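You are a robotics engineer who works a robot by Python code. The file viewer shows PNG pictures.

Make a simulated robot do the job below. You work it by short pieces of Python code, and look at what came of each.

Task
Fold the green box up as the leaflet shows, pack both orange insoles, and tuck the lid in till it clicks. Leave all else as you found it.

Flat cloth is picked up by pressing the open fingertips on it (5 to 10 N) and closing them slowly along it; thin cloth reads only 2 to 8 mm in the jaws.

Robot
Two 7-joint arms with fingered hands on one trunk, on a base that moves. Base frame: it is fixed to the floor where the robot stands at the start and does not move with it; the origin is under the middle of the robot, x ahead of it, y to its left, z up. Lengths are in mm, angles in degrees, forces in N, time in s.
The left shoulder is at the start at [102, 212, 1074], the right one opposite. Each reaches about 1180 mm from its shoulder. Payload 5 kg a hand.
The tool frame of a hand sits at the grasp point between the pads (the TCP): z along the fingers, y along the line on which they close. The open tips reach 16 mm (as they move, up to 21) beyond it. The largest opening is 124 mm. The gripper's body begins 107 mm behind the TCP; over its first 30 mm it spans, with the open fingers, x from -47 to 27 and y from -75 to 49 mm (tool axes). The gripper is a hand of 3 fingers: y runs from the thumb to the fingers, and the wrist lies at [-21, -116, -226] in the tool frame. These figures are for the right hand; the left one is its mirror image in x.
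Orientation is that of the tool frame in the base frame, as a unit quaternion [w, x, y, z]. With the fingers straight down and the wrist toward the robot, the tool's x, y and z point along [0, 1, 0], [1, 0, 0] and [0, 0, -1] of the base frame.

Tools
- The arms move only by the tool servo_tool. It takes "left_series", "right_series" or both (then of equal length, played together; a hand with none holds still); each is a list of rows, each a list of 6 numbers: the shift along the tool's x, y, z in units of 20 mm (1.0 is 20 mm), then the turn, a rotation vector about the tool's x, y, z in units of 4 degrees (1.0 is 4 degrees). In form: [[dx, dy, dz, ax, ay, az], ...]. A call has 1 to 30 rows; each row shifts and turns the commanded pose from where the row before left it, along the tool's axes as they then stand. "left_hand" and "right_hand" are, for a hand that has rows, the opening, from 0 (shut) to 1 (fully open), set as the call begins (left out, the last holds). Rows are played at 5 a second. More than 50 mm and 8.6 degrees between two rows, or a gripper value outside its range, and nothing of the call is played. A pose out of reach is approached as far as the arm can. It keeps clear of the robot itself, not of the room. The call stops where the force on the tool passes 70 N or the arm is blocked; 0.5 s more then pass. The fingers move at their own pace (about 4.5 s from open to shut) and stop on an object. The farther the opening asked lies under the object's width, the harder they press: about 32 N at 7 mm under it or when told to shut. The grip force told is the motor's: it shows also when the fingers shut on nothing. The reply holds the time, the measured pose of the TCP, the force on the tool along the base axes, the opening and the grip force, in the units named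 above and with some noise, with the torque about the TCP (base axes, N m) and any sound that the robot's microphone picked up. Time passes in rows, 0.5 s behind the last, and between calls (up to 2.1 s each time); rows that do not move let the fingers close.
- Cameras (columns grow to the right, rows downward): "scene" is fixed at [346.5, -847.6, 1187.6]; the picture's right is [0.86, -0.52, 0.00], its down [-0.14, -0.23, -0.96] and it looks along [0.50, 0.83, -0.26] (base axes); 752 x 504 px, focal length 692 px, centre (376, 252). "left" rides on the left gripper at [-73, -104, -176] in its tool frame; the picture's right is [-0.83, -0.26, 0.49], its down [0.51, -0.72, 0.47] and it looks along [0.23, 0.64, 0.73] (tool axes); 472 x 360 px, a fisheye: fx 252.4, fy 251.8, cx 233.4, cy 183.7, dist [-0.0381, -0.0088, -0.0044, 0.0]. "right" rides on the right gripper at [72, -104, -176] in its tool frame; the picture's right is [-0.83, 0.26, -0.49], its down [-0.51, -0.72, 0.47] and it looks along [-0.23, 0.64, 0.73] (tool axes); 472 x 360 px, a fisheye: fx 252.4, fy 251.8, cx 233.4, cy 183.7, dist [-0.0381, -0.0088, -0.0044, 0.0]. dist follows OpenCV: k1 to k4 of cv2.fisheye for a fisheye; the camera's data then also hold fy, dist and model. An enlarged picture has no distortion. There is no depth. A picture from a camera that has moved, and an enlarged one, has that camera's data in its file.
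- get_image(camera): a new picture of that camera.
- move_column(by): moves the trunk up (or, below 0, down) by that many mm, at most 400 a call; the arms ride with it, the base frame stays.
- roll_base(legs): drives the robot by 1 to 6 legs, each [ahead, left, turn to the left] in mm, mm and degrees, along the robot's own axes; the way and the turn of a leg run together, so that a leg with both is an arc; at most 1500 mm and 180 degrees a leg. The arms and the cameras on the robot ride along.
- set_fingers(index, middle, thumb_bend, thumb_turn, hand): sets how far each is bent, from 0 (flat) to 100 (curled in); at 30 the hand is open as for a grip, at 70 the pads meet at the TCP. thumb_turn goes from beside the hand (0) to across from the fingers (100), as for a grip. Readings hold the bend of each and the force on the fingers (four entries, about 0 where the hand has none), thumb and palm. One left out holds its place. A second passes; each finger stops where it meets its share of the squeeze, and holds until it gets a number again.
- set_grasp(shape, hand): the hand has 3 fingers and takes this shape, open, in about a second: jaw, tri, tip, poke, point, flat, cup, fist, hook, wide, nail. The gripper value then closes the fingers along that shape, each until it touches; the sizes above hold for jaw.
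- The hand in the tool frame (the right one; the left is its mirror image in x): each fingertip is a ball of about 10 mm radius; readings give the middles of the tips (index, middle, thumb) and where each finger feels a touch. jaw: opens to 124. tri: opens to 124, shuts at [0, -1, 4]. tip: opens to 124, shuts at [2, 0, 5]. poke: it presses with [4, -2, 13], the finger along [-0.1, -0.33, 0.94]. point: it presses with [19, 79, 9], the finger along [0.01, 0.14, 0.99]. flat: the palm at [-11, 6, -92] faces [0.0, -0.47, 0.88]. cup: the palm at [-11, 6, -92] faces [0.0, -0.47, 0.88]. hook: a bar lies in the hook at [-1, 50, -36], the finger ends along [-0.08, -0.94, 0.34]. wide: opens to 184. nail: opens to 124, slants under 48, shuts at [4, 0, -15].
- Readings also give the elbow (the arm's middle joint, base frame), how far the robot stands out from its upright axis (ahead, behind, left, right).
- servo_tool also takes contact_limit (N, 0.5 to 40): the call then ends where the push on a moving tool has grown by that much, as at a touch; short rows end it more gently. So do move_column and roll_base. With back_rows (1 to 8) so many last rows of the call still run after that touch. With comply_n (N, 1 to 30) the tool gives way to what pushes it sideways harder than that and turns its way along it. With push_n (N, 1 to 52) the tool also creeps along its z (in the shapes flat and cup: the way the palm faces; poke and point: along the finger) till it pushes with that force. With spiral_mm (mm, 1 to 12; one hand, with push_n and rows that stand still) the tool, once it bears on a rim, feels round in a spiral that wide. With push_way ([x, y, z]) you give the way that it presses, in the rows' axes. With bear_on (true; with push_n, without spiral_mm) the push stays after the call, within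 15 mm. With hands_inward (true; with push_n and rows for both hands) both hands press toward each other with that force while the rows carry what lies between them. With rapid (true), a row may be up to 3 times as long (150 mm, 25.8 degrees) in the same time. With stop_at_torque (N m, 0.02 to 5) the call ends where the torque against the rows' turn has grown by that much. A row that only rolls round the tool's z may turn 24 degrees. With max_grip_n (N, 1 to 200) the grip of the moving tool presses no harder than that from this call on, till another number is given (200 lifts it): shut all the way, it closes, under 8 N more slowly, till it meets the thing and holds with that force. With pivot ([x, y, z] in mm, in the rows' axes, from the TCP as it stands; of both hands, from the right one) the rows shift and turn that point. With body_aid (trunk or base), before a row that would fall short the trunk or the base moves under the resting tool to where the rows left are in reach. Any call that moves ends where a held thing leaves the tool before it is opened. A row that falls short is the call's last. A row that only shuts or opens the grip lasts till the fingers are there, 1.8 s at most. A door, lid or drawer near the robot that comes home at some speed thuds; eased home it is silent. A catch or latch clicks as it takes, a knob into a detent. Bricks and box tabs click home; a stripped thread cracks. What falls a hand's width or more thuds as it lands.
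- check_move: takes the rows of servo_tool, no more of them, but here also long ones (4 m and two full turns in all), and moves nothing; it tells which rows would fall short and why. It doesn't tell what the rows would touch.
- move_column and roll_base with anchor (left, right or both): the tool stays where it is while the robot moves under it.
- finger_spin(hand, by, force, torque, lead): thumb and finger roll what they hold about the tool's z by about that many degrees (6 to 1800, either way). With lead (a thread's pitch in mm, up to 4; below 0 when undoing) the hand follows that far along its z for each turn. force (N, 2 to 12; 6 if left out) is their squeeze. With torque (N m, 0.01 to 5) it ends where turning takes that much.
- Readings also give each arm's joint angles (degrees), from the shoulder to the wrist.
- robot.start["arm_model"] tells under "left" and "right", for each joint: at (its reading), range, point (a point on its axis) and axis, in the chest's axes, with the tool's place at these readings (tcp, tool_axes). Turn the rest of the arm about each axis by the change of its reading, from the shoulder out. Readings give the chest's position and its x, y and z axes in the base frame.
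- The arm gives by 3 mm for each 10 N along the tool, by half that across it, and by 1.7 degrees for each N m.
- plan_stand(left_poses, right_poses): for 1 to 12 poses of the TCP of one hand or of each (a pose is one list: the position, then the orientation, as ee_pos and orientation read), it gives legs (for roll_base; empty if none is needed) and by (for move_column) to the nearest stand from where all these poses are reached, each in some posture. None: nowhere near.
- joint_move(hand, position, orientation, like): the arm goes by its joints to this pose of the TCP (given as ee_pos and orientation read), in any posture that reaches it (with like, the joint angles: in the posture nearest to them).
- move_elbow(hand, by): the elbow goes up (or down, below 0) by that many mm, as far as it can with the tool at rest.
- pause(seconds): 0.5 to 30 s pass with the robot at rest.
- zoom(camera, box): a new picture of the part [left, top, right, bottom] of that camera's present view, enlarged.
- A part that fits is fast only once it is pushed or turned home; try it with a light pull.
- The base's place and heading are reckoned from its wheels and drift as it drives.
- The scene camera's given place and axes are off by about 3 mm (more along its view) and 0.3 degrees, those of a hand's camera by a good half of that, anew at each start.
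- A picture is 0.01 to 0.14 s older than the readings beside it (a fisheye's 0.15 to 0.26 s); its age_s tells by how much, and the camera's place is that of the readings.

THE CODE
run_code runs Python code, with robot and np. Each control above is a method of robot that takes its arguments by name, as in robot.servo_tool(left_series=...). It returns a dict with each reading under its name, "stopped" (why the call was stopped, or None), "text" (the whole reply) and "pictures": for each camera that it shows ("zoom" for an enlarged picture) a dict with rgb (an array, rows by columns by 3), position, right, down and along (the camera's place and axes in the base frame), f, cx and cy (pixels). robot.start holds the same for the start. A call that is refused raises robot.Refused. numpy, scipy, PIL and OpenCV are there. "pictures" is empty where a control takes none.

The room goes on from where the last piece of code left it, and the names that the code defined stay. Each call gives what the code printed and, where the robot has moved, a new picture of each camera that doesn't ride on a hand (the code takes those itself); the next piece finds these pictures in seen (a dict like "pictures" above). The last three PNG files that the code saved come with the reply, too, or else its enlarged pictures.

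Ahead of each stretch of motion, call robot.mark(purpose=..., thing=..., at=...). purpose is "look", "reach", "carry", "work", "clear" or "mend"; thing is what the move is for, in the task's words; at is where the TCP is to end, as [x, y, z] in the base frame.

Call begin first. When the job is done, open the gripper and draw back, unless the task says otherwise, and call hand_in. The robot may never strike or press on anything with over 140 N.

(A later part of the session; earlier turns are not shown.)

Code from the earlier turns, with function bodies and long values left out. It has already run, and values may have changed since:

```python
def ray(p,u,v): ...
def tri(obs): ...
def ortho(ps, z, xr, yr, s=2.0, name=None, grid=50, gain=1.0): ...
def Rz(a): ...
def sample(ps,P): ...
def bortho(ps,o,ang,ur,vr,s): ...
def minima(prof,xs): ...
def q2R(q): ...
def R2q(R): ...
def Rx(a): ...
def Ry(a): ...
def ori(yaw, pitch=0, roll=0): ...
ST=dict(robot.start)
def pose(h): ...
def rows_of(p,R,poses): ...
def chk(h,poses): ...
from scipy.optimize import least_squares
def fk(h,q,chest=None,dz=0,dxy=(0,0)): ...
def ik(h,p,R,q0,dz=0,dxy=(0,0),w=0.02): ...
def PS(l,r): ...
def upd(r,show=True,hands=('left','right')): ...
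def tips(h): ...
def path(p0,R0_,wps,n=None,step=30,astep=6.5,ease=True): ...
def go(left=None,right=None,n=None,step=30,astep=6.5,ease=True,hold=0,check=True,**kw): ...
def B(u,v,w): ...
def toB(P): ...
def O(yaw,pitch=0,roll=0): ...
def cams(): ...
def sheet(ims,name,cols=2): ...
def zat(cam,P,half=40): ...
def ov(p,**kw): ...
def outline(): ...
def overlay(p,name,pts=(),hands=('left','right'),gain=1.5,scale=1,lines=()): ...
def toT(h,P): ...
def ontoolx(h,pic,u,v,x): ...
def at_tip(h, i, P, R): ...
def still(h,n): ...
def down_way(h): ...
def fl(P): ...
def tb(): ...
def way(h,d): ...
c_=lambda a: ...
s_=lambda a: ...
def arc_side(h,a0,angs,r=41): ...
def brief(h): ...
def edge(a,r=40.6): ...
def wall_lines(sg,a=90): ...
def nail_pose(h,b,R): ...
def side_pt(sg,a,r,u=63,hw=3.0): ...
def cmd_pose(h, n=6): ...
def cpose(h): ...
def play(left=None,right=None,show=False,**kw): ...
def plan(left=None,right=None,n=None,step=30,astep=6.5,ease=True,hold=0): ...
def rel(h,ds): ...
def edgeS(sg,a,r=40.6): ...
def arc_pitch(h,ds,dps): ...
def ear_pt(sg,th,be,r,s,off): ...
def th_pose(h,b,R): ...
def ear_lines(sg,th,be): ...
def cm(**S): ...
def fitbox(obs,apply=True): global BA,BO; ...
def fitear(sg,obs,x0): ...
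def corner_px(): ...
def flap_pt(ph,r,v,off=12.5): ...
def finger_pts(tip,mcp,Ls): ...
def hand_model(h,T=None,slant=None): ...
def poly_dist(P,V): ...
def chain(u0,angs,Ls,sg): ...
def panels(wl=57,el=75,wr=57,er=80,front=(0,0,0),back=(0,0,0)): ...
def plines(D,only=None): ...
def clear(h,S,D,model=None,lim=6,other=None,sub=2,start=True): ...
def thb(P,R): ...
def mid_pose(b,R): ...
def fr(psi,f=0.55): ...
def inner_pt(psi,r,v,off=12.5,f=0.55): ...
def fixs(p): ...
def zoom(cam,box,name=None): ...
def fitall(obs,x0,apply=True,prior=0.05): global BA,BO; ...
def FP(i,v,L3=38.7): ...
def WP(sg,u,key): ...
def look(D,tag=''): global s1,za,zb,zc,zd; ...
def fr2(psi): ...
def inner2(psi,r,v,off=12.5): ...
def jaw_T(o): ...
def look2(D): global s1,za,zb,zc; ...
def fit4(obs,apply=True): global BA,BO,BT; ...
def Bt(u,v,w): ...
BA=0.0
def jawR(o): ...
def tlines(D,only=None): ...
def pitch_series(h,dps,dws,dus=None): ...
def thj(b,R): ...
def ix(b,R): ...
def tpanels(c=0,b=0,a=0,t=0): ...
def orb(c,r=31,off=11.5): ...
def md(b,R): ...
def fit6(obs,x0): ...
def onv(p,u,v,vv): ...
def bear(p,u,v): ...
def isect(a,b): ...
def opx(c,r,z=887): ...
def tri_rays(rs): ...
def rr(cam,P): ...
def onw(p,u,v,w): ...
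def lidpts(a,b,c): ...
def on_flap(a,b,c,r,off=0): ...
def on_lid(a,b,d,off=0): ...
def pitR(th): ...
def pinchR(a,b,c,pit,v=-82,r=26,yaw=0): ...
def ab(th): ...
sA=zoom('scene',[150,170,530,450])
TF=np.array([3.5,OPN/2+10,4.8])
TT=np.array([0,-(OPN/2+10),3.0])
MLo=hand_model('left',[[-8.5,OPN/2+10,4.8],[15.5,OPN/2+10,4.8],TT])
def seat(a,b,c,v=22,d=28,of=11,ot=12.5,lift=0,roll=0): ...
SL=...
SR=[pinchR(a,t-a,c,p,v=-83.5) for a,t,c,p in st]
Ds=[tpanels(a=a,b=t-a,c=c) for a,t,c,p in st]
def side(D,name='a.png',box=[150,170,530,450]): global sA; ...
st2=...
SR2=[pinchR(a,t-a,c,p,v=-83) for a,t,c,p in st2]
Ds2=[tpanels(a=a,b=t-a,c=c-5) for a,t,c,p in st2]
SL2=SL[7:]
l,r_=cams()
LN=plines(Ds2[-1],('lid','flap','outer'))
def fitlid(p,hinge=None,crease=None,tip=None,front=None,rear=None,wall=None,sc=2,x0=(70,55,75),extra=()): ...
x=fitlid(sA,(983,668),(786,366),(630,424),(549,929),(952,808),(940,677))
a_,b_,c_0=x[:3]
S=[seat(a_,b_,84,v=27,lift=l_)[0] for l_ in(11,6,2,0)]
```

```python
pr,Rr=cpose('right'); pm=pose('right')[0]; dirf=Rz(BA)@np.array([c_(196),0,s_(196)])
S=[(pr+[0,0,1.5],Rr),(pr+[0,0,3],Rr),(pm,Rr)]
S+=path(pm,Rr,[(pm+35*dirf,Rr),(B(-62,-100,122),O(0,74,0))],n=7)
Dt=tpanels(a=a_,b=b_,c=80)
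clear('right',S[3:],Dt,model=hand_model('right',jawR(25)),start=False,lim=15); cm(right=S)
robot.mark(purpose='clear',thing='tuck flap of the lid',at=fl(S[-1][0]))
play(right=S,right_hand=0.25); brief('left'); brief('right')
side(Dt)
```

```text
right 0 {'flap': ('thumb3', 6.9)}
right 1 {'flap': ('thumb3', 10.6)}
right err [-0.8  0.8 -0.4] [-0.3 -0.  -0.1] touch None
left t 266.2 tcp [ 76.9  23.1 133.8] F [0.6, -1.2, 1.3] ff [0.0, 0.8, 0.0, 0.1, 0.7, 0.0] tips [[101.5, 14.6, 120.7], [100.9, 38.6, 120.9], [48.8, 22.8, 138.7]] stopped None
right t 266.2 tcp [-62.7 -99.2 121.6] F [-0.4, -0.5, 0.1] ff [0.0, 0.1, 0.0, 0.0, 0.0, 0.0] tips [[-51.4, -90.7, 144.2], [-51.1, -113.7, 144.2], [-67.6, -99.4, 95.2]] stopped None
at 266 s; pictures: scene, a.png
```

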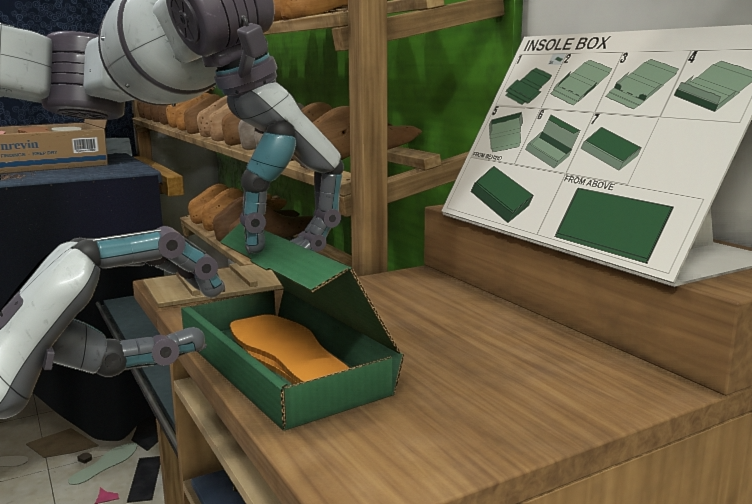

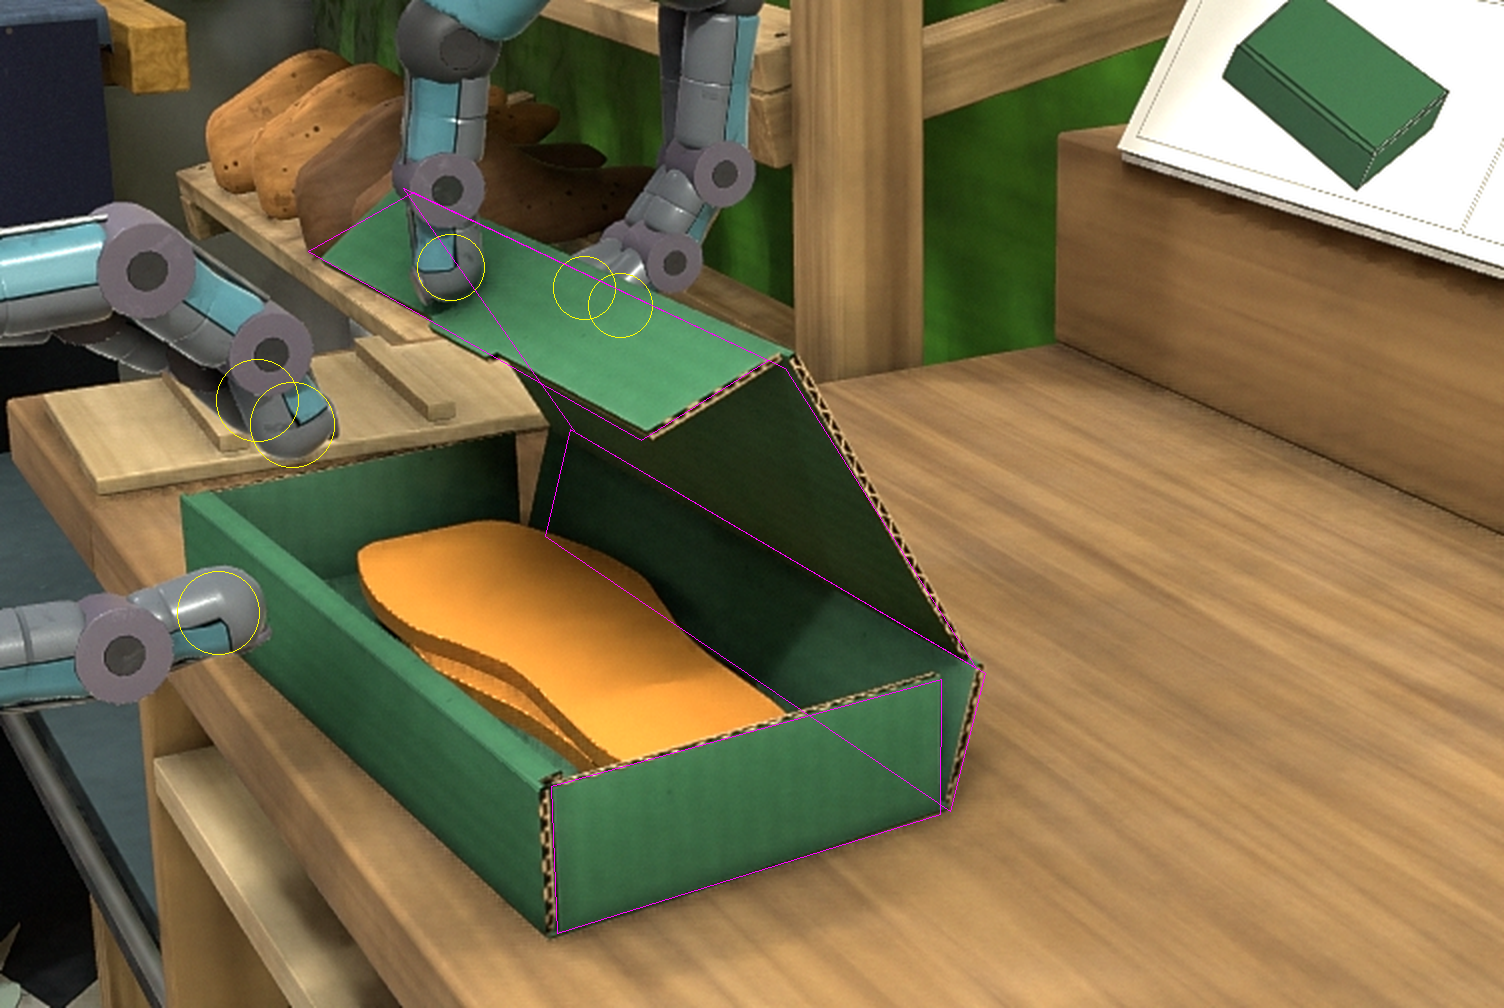

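```python
P_=[(550,938,(-1.5,-132.5,0)),(937,677,(123.5,-133,43)),(181,497,(-1.5,132.5,43)),(520,523,(123.5,130,3)),(541,786,(-1.5,-132.5,42.5))]
fitbox([(sA,u/2,v/2,b) for u,v,b in P_])
x=fitlid(sA,(979,667),(793,358),(649,434),(549,930),(950,808),(937,677)); brief('left')
a0,b0,c0=x[:3]; th0=a0+b0; print(seat(a0,b0,c0)[1])
ts=np.array([.04,.14,.27,.41,.55,.69,.82,.94,1.0])
seq=[(a0+(72-a0)*t,th0+(153-th0)*t,c0+(91-c0)*t) for t in ts]
S=[seat(a,t-a,c,v=24,d=29)[0] for a,t,c in seq]; print(toB(cpose('left')[0]),[toB(p).round(0).tolist() for p,R in S])
clear('left',S,[{k_:v for k_,v in tpanels(a=a,b=t-a,c=c).items() if k_ not in('lid','flap')} for a,t,c in seq],lim=12); cm(left=S)
play(left=S); brief('left')
Dt=tpanels(a=72,b=81,c=91); side(Dt,box=[160,250,440,440])
l,r_=cams(); LN=plines(Dt,('lid','flap','outer')); sheet([ov(l,gain=1.5,scale=2,lines=LN),ov(r_,gain=1.5,scale=2,lines=LN)],'c.png')
```

```text
fit [ 561.29 -175.47    3.75] [1.  2.2 1.4 3.3 0.1]
a,b,c,du,dw [73.5 46.4 88.7 -0.3 -1.5] theta 119.9 res 1.3
left t 266.2 tcp [ 77.5  17.4 133.8] F [0.6, -1.2, 1.3] ff [0.0, 0.8, 0.0, 0.1, 0.7, 0.0] tips [[101.8, 8.2, 120.7], [101.9, 32.2, 120.9], [49.4, 17.9, 138.7]] stopped None
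{'r': np.float64(25.900000000000002), 'pit': np.float64(-16.5), 'F': array([103.8, 123.4]), 'T': array([ 51.6, 140.8])}
[ 77.15975848  17.5047256  135.03968399] [[77.0, 21.0, 134.0], [72.0, 21.0, 130.0], [66.0, 21.0, 125.0], [59.0, 20.0, 119.0], [54.0, 20.0, 112.0], [48.0, 20.0, 105.0], [44.0, 20.0, 97.0], [40.0, 21.0, 91.0], [39.0, 20.0, 87.0]]
left err [-0.6 -0.5  0.2] [-0.5  0.4  0.1] touch [None, [21.6, 25.0, 16.3], [-0.5, -21.4, 9.4]]
left t 268.5 tcp [38.  20.  87.2] F [-0.1, -1.2, 2.2] ff [0.0, 2.0, 0.1, 0.0, 1.3, 0.1] tips [[65.7, 11.4, 89.9], [66.0, 34.8, 90.1], [11.6, 19.5, 75.3]] stopped None
at 269 s; pictures: scene, a.png, c.png
```

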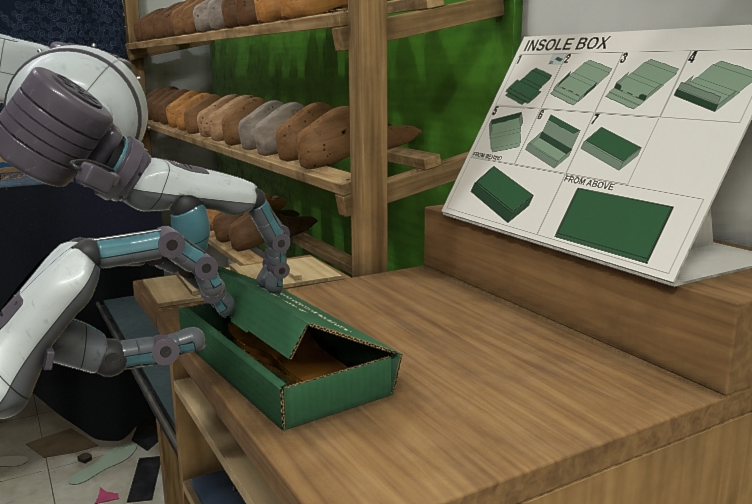

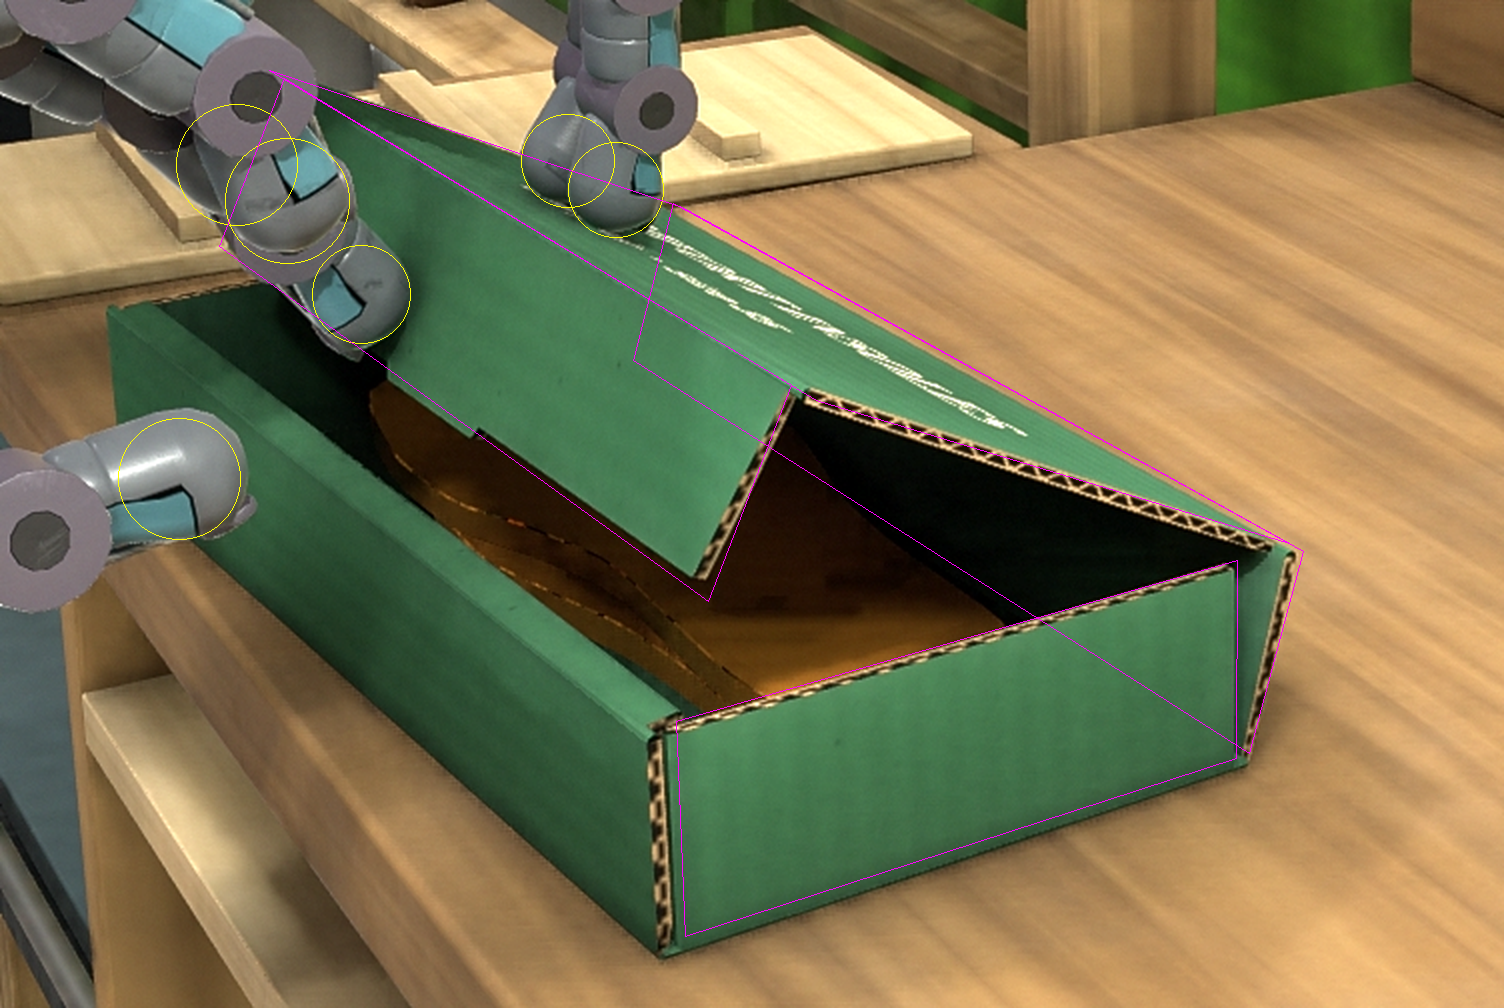

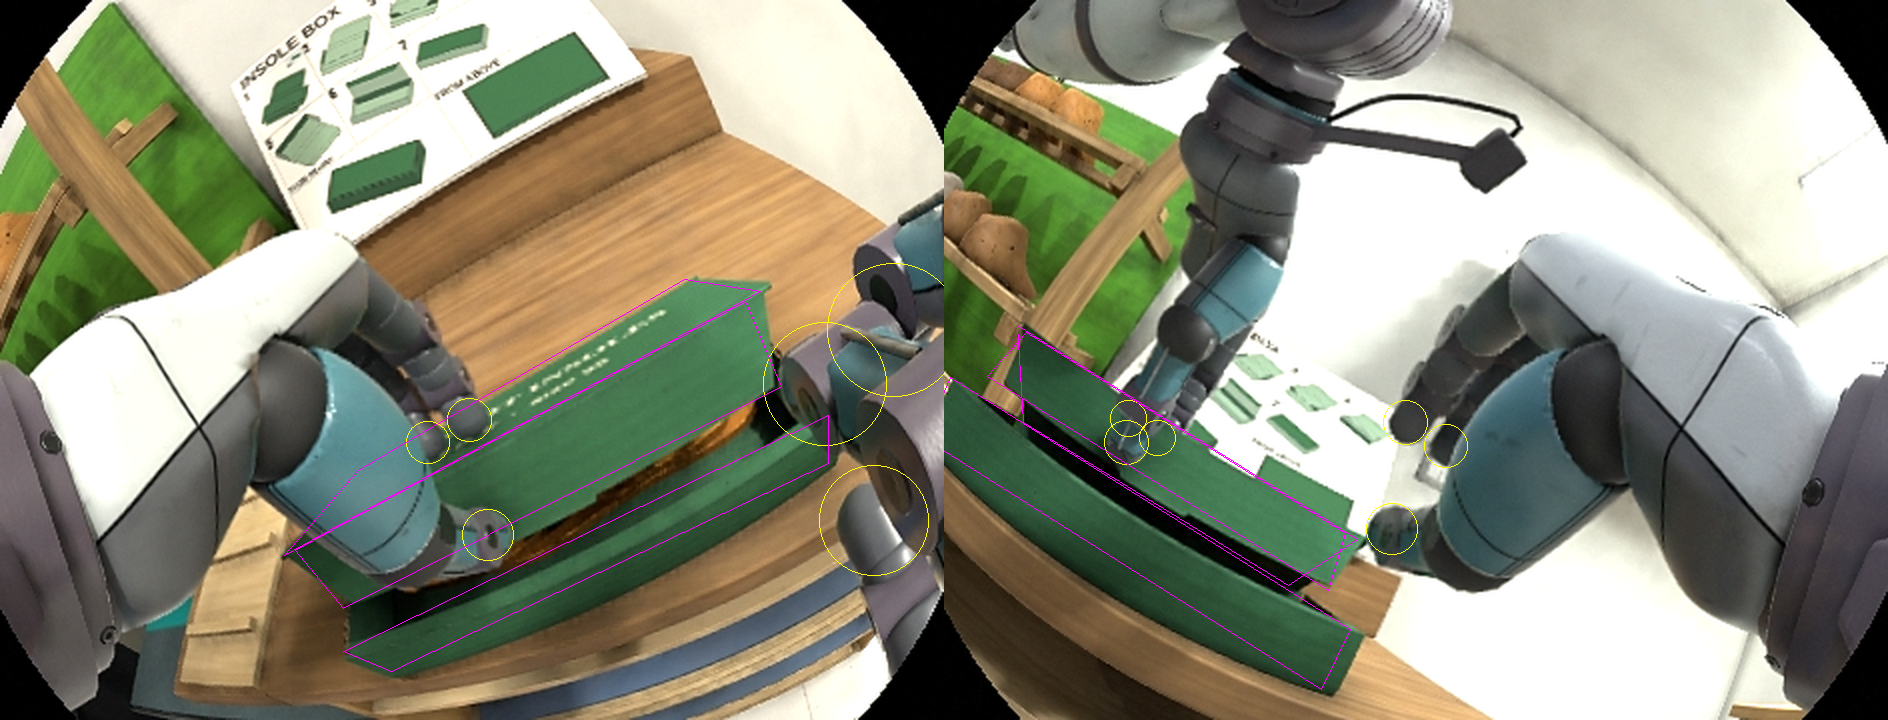

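```python
P_=[(662,958,(-1.5,-132.5,0)),(1233,568,(123.5,-133,42.5)),(107,311,(-1.5,132.5,42.5)),(648,738,(-1.5,-132.5,42.5)),(1247,765,(126.8,-131.2,0))]
fitbox([(sA,u/2,v/2,b) for u,v,b in P_]+[(l,345/2,655/2,(-1.5,132.5,42.5)),(l,393/2,677/2,(-1.5,132.5,0)),(r_,(1331-944)/2,694/2,(-1.5,-132.5,0)),(r_,(1363-944)/2,637/2,(-1.5,-132.5,42.5))])
x=fitlid(sA,(1291,556),(803,396),(704,577),(664,948),(1247,757),(1233,566)); brief('left')
a0,b0,c0=x[:3]; th0=a0+b0
pc,Rc=cpose('left'); F0=toB(pc+Rc@TF); cr=lidpts(a0,b0,c0)[2]; e=np.array([c_(th0),s_(th0)]); nn=np.array([s_(th0),-c_(th0)])
d0=-(F0[[0,2]]-cr)@e; of0=(F0[[0,2]]-cr)@nn; pit0=np.degrees(np.arcsin(Rc[2,1])); print('d',d0,'of',of0,'pitch',pit0)
S=[];DD=[]
for th,a in((th0+1.5,a0+.2),(158,a0+1),(161.5,a0+2.5),(165,a0+4.5),(168.5,81),(172,84),(175,86.5),(177,88)):
    F=on_lid(a,th-a,d0,of0); pit=min(pit0+(th-th0),np.degrees(np.arcsin((F[1]-60.5)/55))+1.9)
    R=O(0,pit,0); S.append((B(F[0],F0[1],F[1])-R@TF,R)); DD.append({k_:v for k_,v in tpanels(a=a,b=th-a,c=90).items() if k_ not in('lid','flap')})
    print(th,F.round(1),round(pit,1),toB(S[-1][0]+R@TT).round(1),on_flap(a,th-a,88,43.5).round(1))
clear('left',S,DD,lim=6); cm(left=S)
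```

```text
fit [ 558.67 -178.74    3.81] [1.9 1.8 1.1 1.2 0.9 1.7 2.6 2.2 3.9]
a,b,c,du,dw [ 74.9  77.2 100.8  -0.5   1.3] theta 152.1 res 0.9
left t 268.5 tcp [40.8 23.1 87.2] F [-0.1, -1.2, 2.2] ff [0.0, 2.0, 0.1, 0.0, 1.3, 0.1] tips [[68.5, 14.4, 89.9], [68.9, 37.8, 90.1], [14.4, 22.6, 75.3]] stopped None
d 32.77502098111017 of 11.186759430370042 pitch 16.163702958932255
153.5845195479182 [67.2 88.7] 17.7 [14.2 23.7 73.7] [12.2 55. ]
158 [63.2 83.3] 22.1 [11.6 23.7 64.3] [10.9 45.4]
161.5 [59.7 79. ] 21.5 [ 7.9 23.7 60.5] [ 9.9 38. ]
165 [56.2 74.5] 16.7 [ 3.  23.7 60.5] [ 8.9 30.6]
168.5 [53.2 69.9] 11.7 [-1.  23.7 60.5] [ 8.7 23.2]
172 [49.6 65.2] 6.8 [-5.3 23.7 60.5] [ 8.  15.9]
175 [46.7 61.1] 2.5 [-8.3 23.7 60.5] [7.8 9.6]
177 [45.  58.2] -0.5 [-10.   23.7  60.5] [7.9 5.4]
left 2 {'strip': ('thumbN', 5.8), 'inner': ('thumbN', 5.8), 'hand': ('cam', 12.1)}
left 3 {'outer': ('thumbN', 3.9), 'strip': ('thumbN', 2.1), 'inner': ('thumbN', 3.2), 'hand': ('cam', 10.2)}
left 4 {'outer': ('thumbN', 2.7), 'strip': ('thumbN', 2.7), 'inner': ('thumb3', 5.5)}
left 5 {'outer': ('thumb3', 4.8), 'strip': ('thumb3', 4.8)}
left 6 {'outer': ('thumb3', 5.9), 'strip': ('thumb3', 5.9)}
at 269 s; pictures: scene
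```

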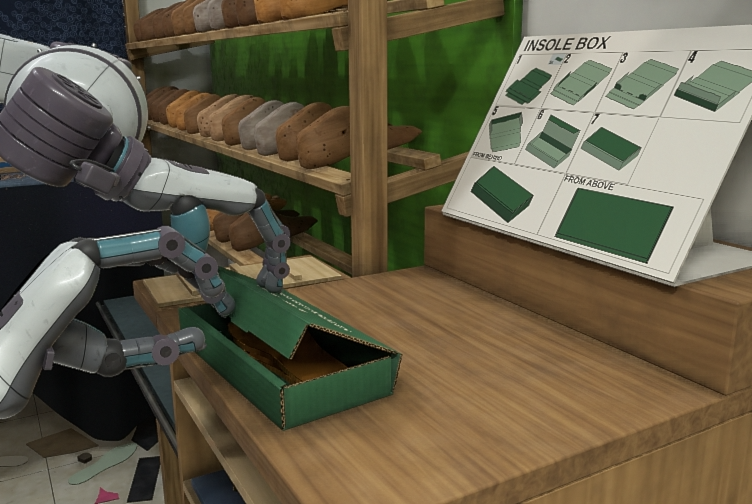

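```python
S=[]
for th,a in((th0+1.5,a0),(158,a0+.3),(161.5,a0+1.5),(165,a0+3.8),(168.5,81),(172,84),(175,86.5),(177,88)):
    F=on_lid(a,th-a,d0,of0); pit=min(19,pit0+(th-th0),np.degrees(np.arcsin((F[1]-61.5)/55))+1.9)
    R=O(0,pit,0); S.append((B(F[0],F0[1],F[1])-R@TF,R))
clear('left',S,DD,lim=6); cm(left=S)
robot.mark(purpose='work',thing='lid of the green box',at=fl(S[-1][0]-[0,0,4]))
play(left=S); brief('left')
Dt=tpanels(a=88,b=89,c=91); side(Dt,box=[160,250,440,440])
l,r_=cams(); sheet([ov(l,gain=1.5,scale=2),ov(r_,gain=1.5,scale=2)],'c.png')
```

```text
left 3 {'outer': ('thumbN', 5.3), 'strip': ('thumbN', 4.3), 'inner': ('thumbN', 5.4), 'hand': ('cam', 15.6)}
left 4 {'outer': ('thumbN', 3.7), 'strip': ('thumbN', 3.7)}
left 5 {'outer': ('thumb3', 5.8), 'strip': ('thumb3', 5.8)}
left err [-0.7  0.4 -0.6] [ 0.1 -0.4 -0.2] touch [[-13.7, 29.0, 15.5], None, None]
left t 270.6 tcp [17.  24.2 63.2] F [0.4, 0.7, 2.1] ff [1.5, 0.0, 0.0, 0.1, 0.0, 0.1] tips [[45.3, 15.0, 57.7], [42.9, 39.9, 58.2], [-12.5, 24.0, 60.5]] stopped None
at 271 s; pictures: scene, a.png, c.png
```

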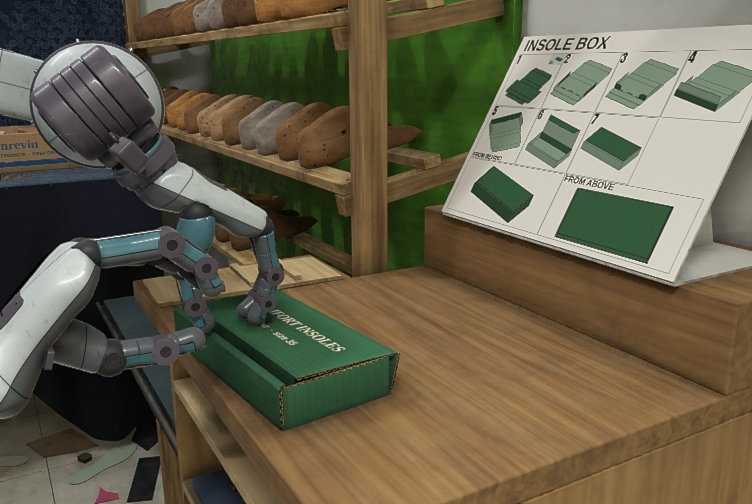

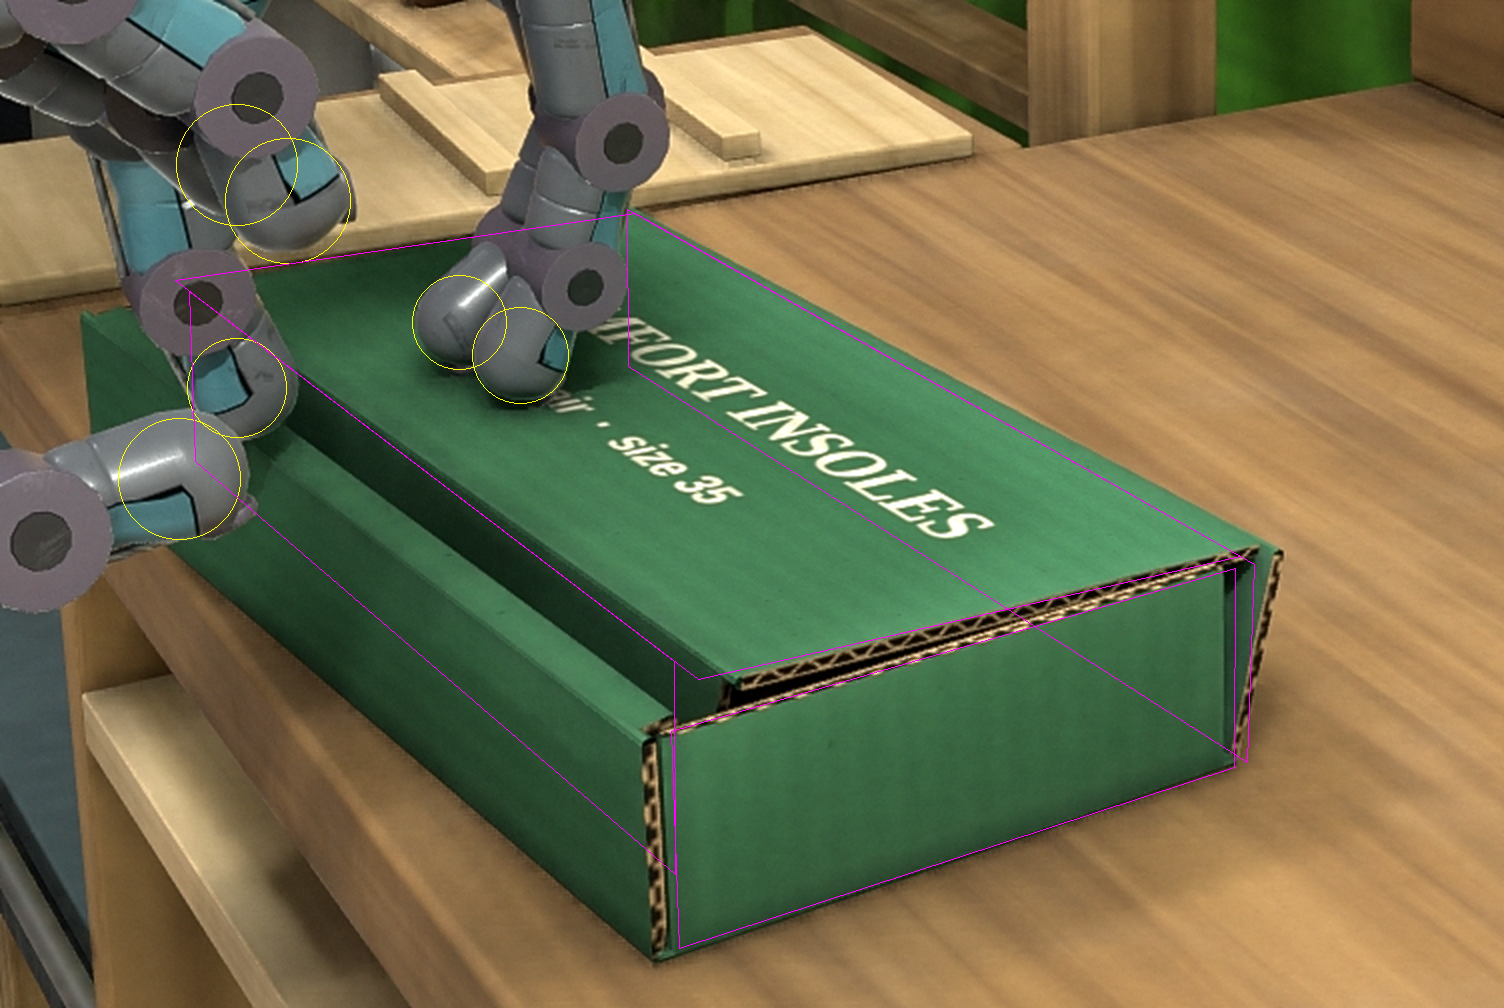

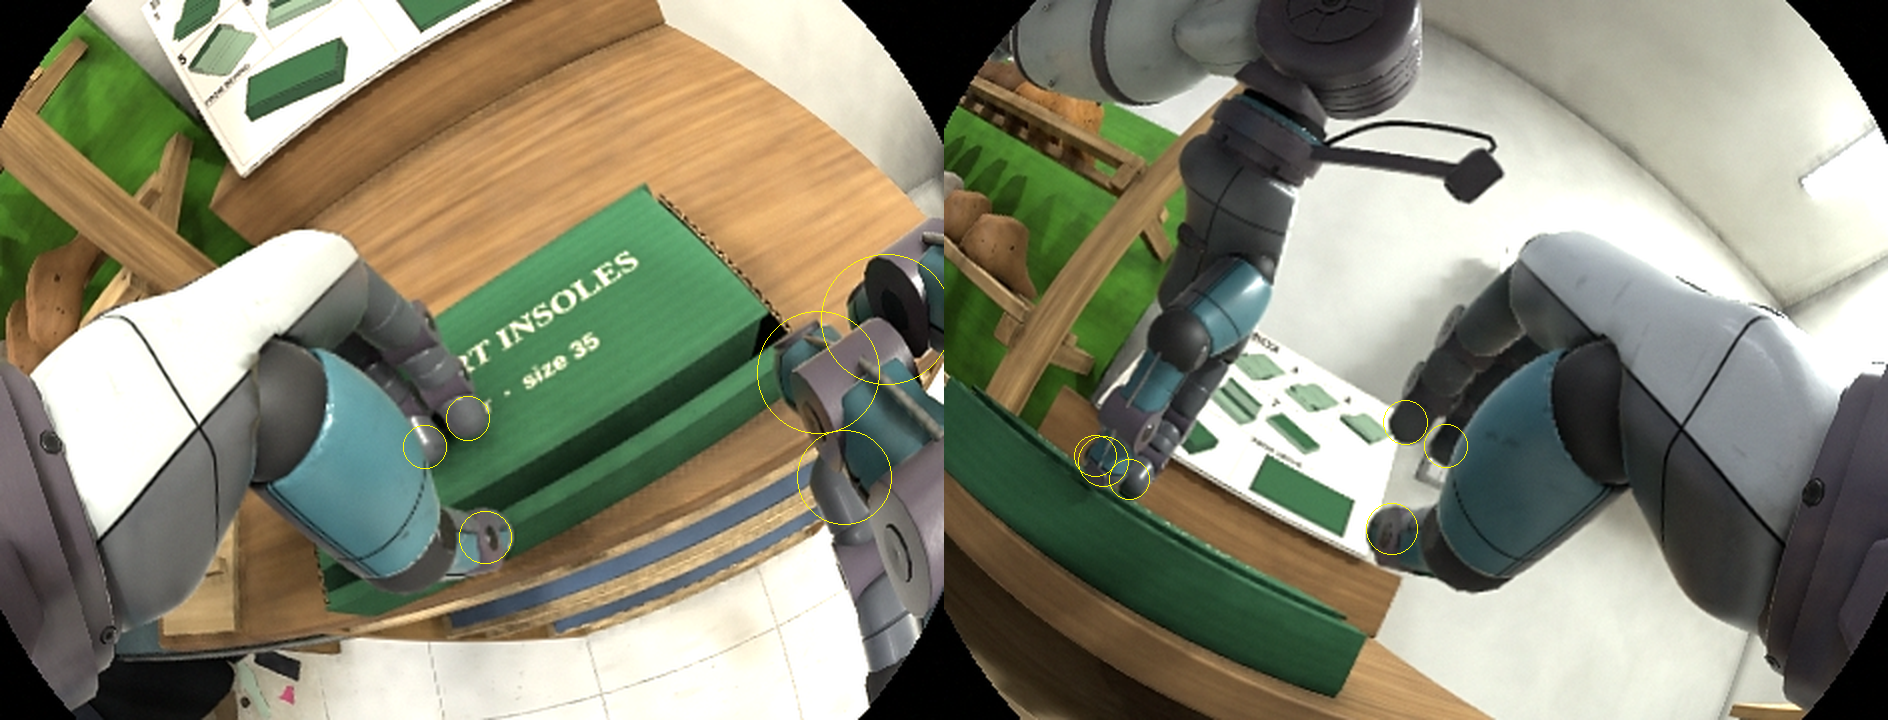

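```python
S=rel('left',[(0,0,0),(0,0,0),(-0.5,0,0),(-1.5,0,0),(-2.5,0,0),(-3,0,0)])
r=play(left=S,push_n=15,push_way=way('left',(0,0,-1)),bear_on=True); brief('left')
Dt=tpanels(a=90,b=90,c=90); sA=zoom('scene',[160,250,440,440]); overlay(sA,'a.png',scale=2,gain=1.7,hands=())
l,r_=cams(); sheet([ov(l,gain=1.5,scale=2,hands=()),ov(r_,gain=1.5,scale=2,hands=())],'c.png')
```

```text
left err [ 2.6 -0.8 -0.2] [-0.3 -0.8  0.3] touch [[-13.3, 28.6, 16.3], None, None]
left t 272.2 tcp [17.5 22.9 63.6] F [2.6, 1.1, 16.8] ff [15.9, 0.1, 0.0, 0.0, 0.0, 0.1] tips [[46.0, 13.8, 58.6], [44.5, 39.0, 58.9], [-11.9, 22.6, 60.5]] stopped None
at 272 s; pictures: scene, a.png, c.png
```

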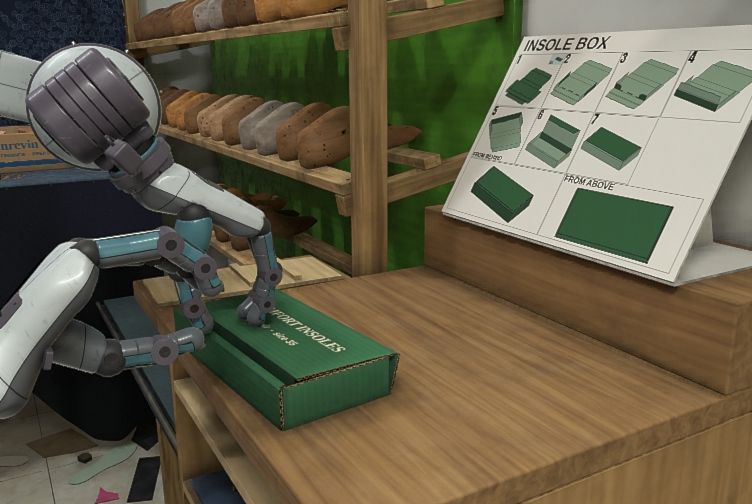

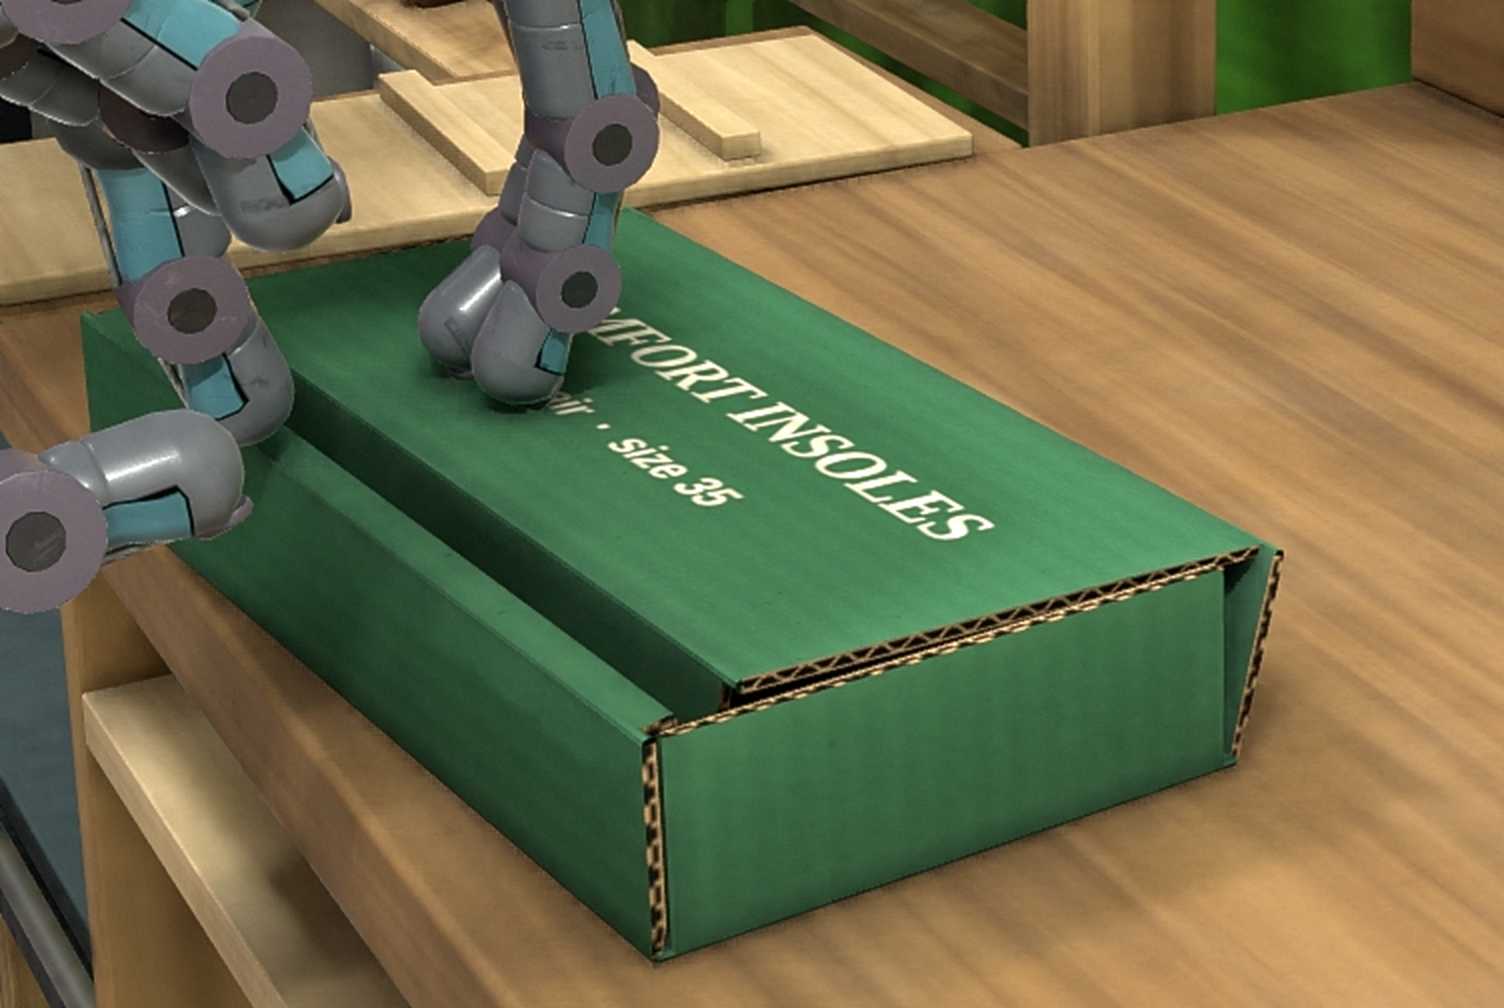

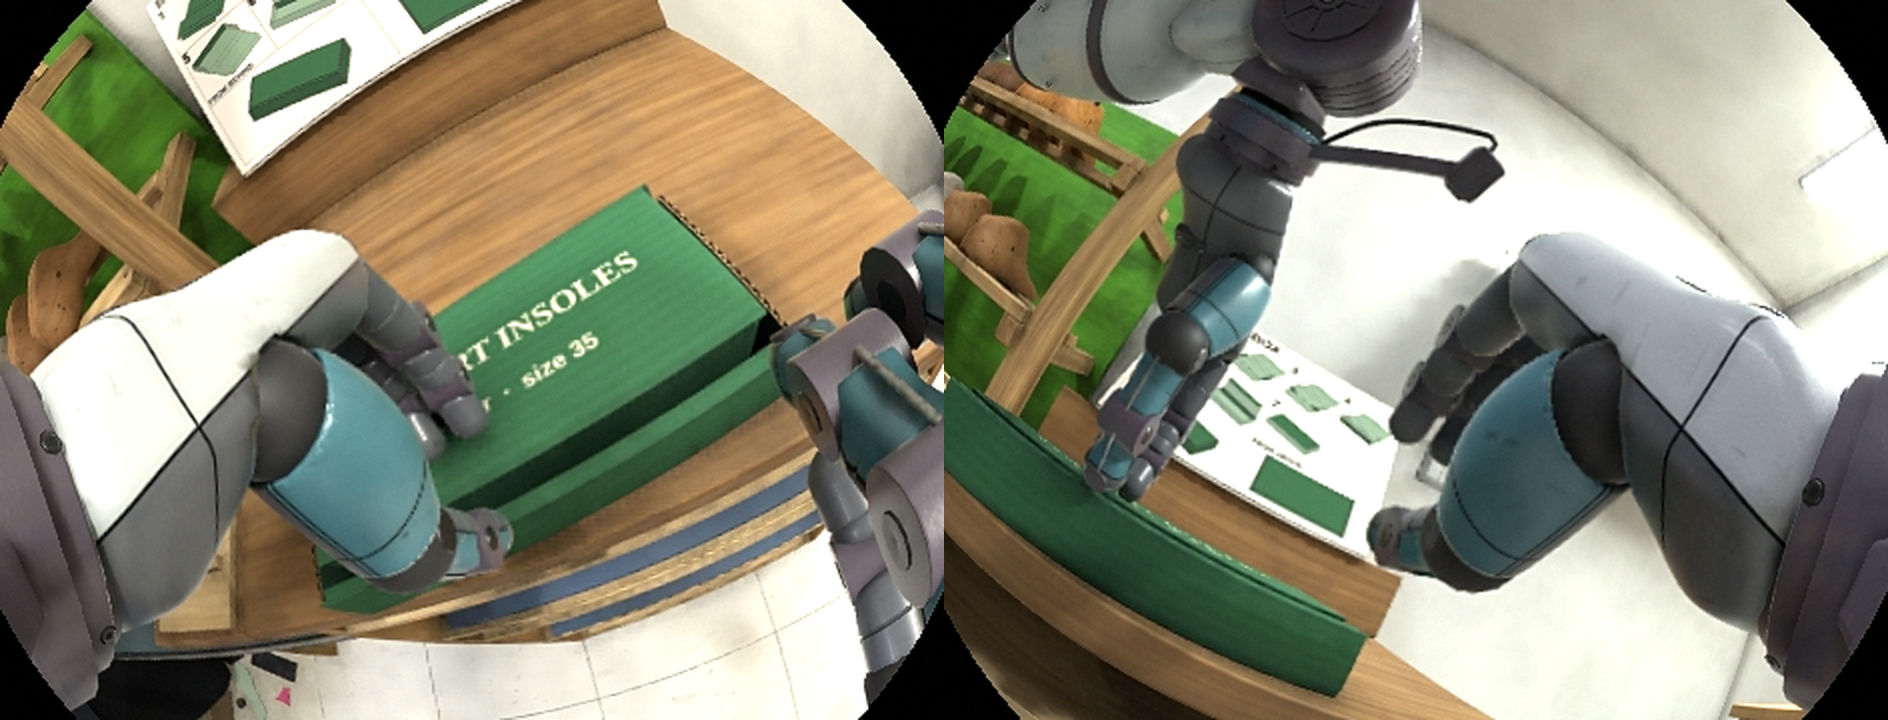

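```python
P_=[(655,961,(-1.5,-132.5,0)),(1222,570,(123.5,-133,42.5)),(80,315,(-1.5,132.5,42.5)),(641,741,(-1.5,-132.5,42.5)),(1236,766,(126.8,-131.2,0))]
fitbox([(sA,u/2,v/2,b) for u,v,b in P_]+[(l,322/2,606/2,(-1.5,132.5,42.5)),(r_,(1340-944)/2,697/2,(-1.5,-132.5,0)),(r_,(1367-944)/2,637/2,(-1.5,-132.5,42.5))])
x=fitlid(sA,(1279,556),(733,688),None,(657,951),(1236,758),(1222,568),x0=(77,100,90)); print(lidpts(*x[:3]))
s1=zat('scene',B(18,-122,42),16); overlay(s1,'a.png',scale=1.3,gain=2.6,hands=())
z=zat('left',B(15,-120,38),30); overlay(z,'b.png',scale=1.8,gain=2.6,hands=()); brief('left')
```

```text
fit [ 553.8  -180.69    5.17] [2.4 1.4 1.1 1.7 0.7 2.5 3.7 2. ]
a,b,c,du,dw [ 75.4 103.   90.   -0.4   1.3] theta 178.4 res 1.1
[array([126.8,   1.5]), array([137.1871419 ,  41.36912694]), array([20.53073664, 44.55865849]), array([19.4238298 ,  4.07378777])]
left t 272.2 tcp [23.1 24.  63.6] F [2.6, 1.1, 16.8] ff [15.9, 0.1, 0.0, 0.0, 0.0, 0.1] tips [[51.3, 14.2, 58.6], [50.5, 39.5, 58.9], [-6.4, 24.4, 60.5]] stopped None
at 272 s; pictures: a.png, b.png
```

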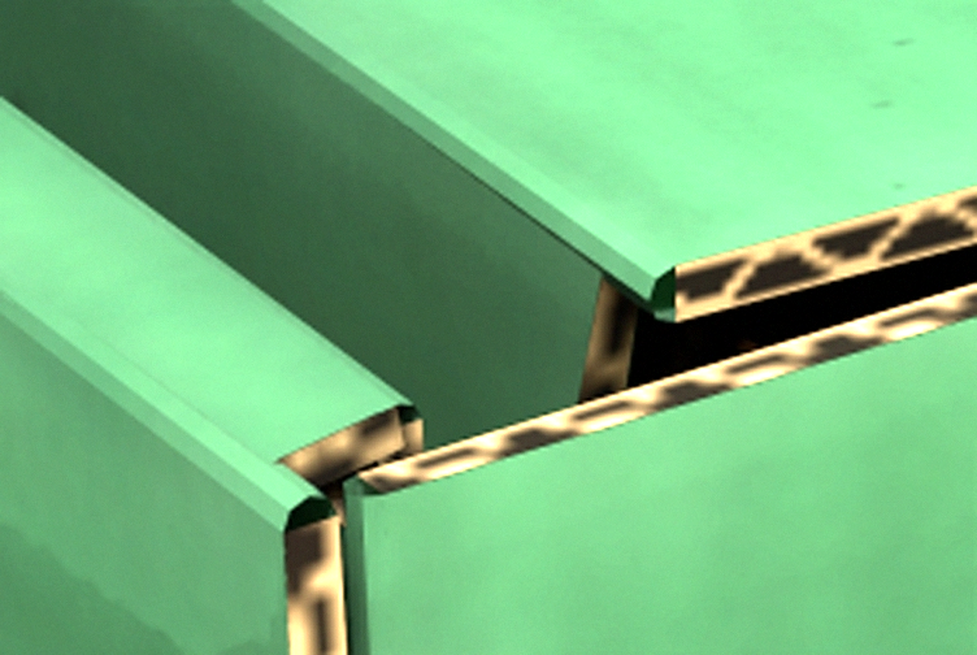

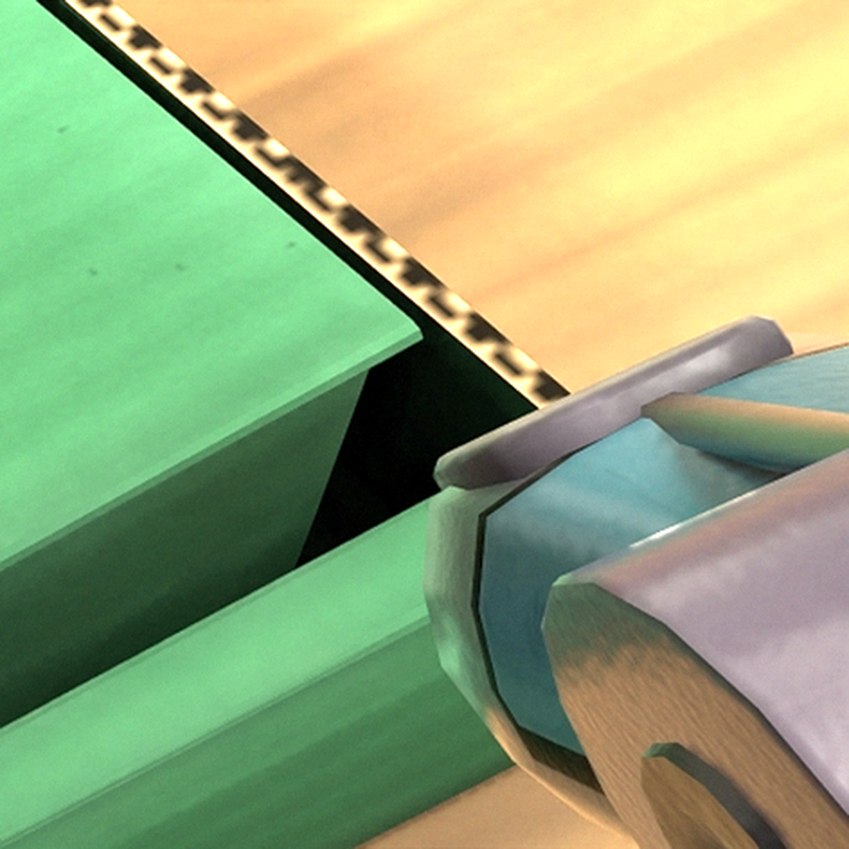

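```python
n1=np.cross(ray(s1,601/1.3,275/1.3)[1],ray(s1,579/1.3,402/1.3)[1]); n2=np.cross(ray(z,366/1.8,371/1.8)[1],ray(z,298/1.8,566/1.8)[1])
e=np.cross(n1,n2)@Rz(BA); e/=-e[2]; print('edge per mm down',e.round(3),'tab u',20.5+43*e[0]/np.hypot(1,e[0]))
RW=O(0,0,10)
def wideT(o): y=o/2+10; zz=np.interp(o,[124,150,184],[4,-4,-19]); return [[9,y,zz],[-16,y,zz+1],[0,-y,zz-2]]
W0=(B(70,-84,95),RW); W1=(B(68,-80,24),RW)
S=path(*cpose('right'),[(B(-25,-125,150),O(0,45,5)),(B(45,-105,135),O(0,14,10)),W0],n=14)
Dt=tpanels(a=75.4,b=103,c=88)
clear('right',[cpose('right')]+S,Dt,model=hand_model('right',wideT(184)),start=False,lim=25)
print('--');clear('right',[W0,((W0[0]+W1[0])/2,RW),W1],Dt,model=hand_model('right',wideT(166)),start=False,lim=20)
print(robot.check_move(right_series=rows_of(*cpose('right'),S+[W1]))['text'])
```

```text
edge per mm down [-0.039  0.284 -1.   ] tab u 18.824446745931585
right 0 {'hand': ('index2', 14.1)}
right 1 {'hand': ('index2', 16.4)}
right 2 {'hand': ('index1', 23.7)}
right 3 {'hand': ('index1', 33.3)}
right 9 {'hand': ('wrist', 33.2)}
right 10 {'hand': ('cam', 29.8)}
right 11 {'hand': ('cam', 23.1)}
right 12 {'hand': ('cam', 21.1)}
right 13 {'hand': ('cam', 20.4)}
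right 14 {'hand': ('cam', 21.9)}
--
right 0 {'hand': ('cam', 23.3)}
right 1 {'hand': ('cam', 8.6)}
right 2 {'outer': ('thumb3', 12.5), 'strip': ('thumb3', 13.0), 'rear': ('index3', 13.3), 'lid': ('index3', 13.3), 'hand': ('cam', 6.0), 'earR': ('thumb3', 16.5), 'table': ('middleN', 18.1)}
right hand would fall short: row 4, 5, 6, 7, 8, 9, 10, 11, 12 (row 4: joint 4 at its end (1 is at the shoulder); short by 9.0 mm and 6.0 degrees; another posture of the arm reaches the last pose; with body_aid the robot looks for a place from which the rows are in reach)
right fingertips at the last pose, as now bent (base frame): [[653.0, -243.0, 880.0], [655.0, -265.0, 876.0], [602.0, -256.0, 880.0]]
at 272 s; pictures: scene
```

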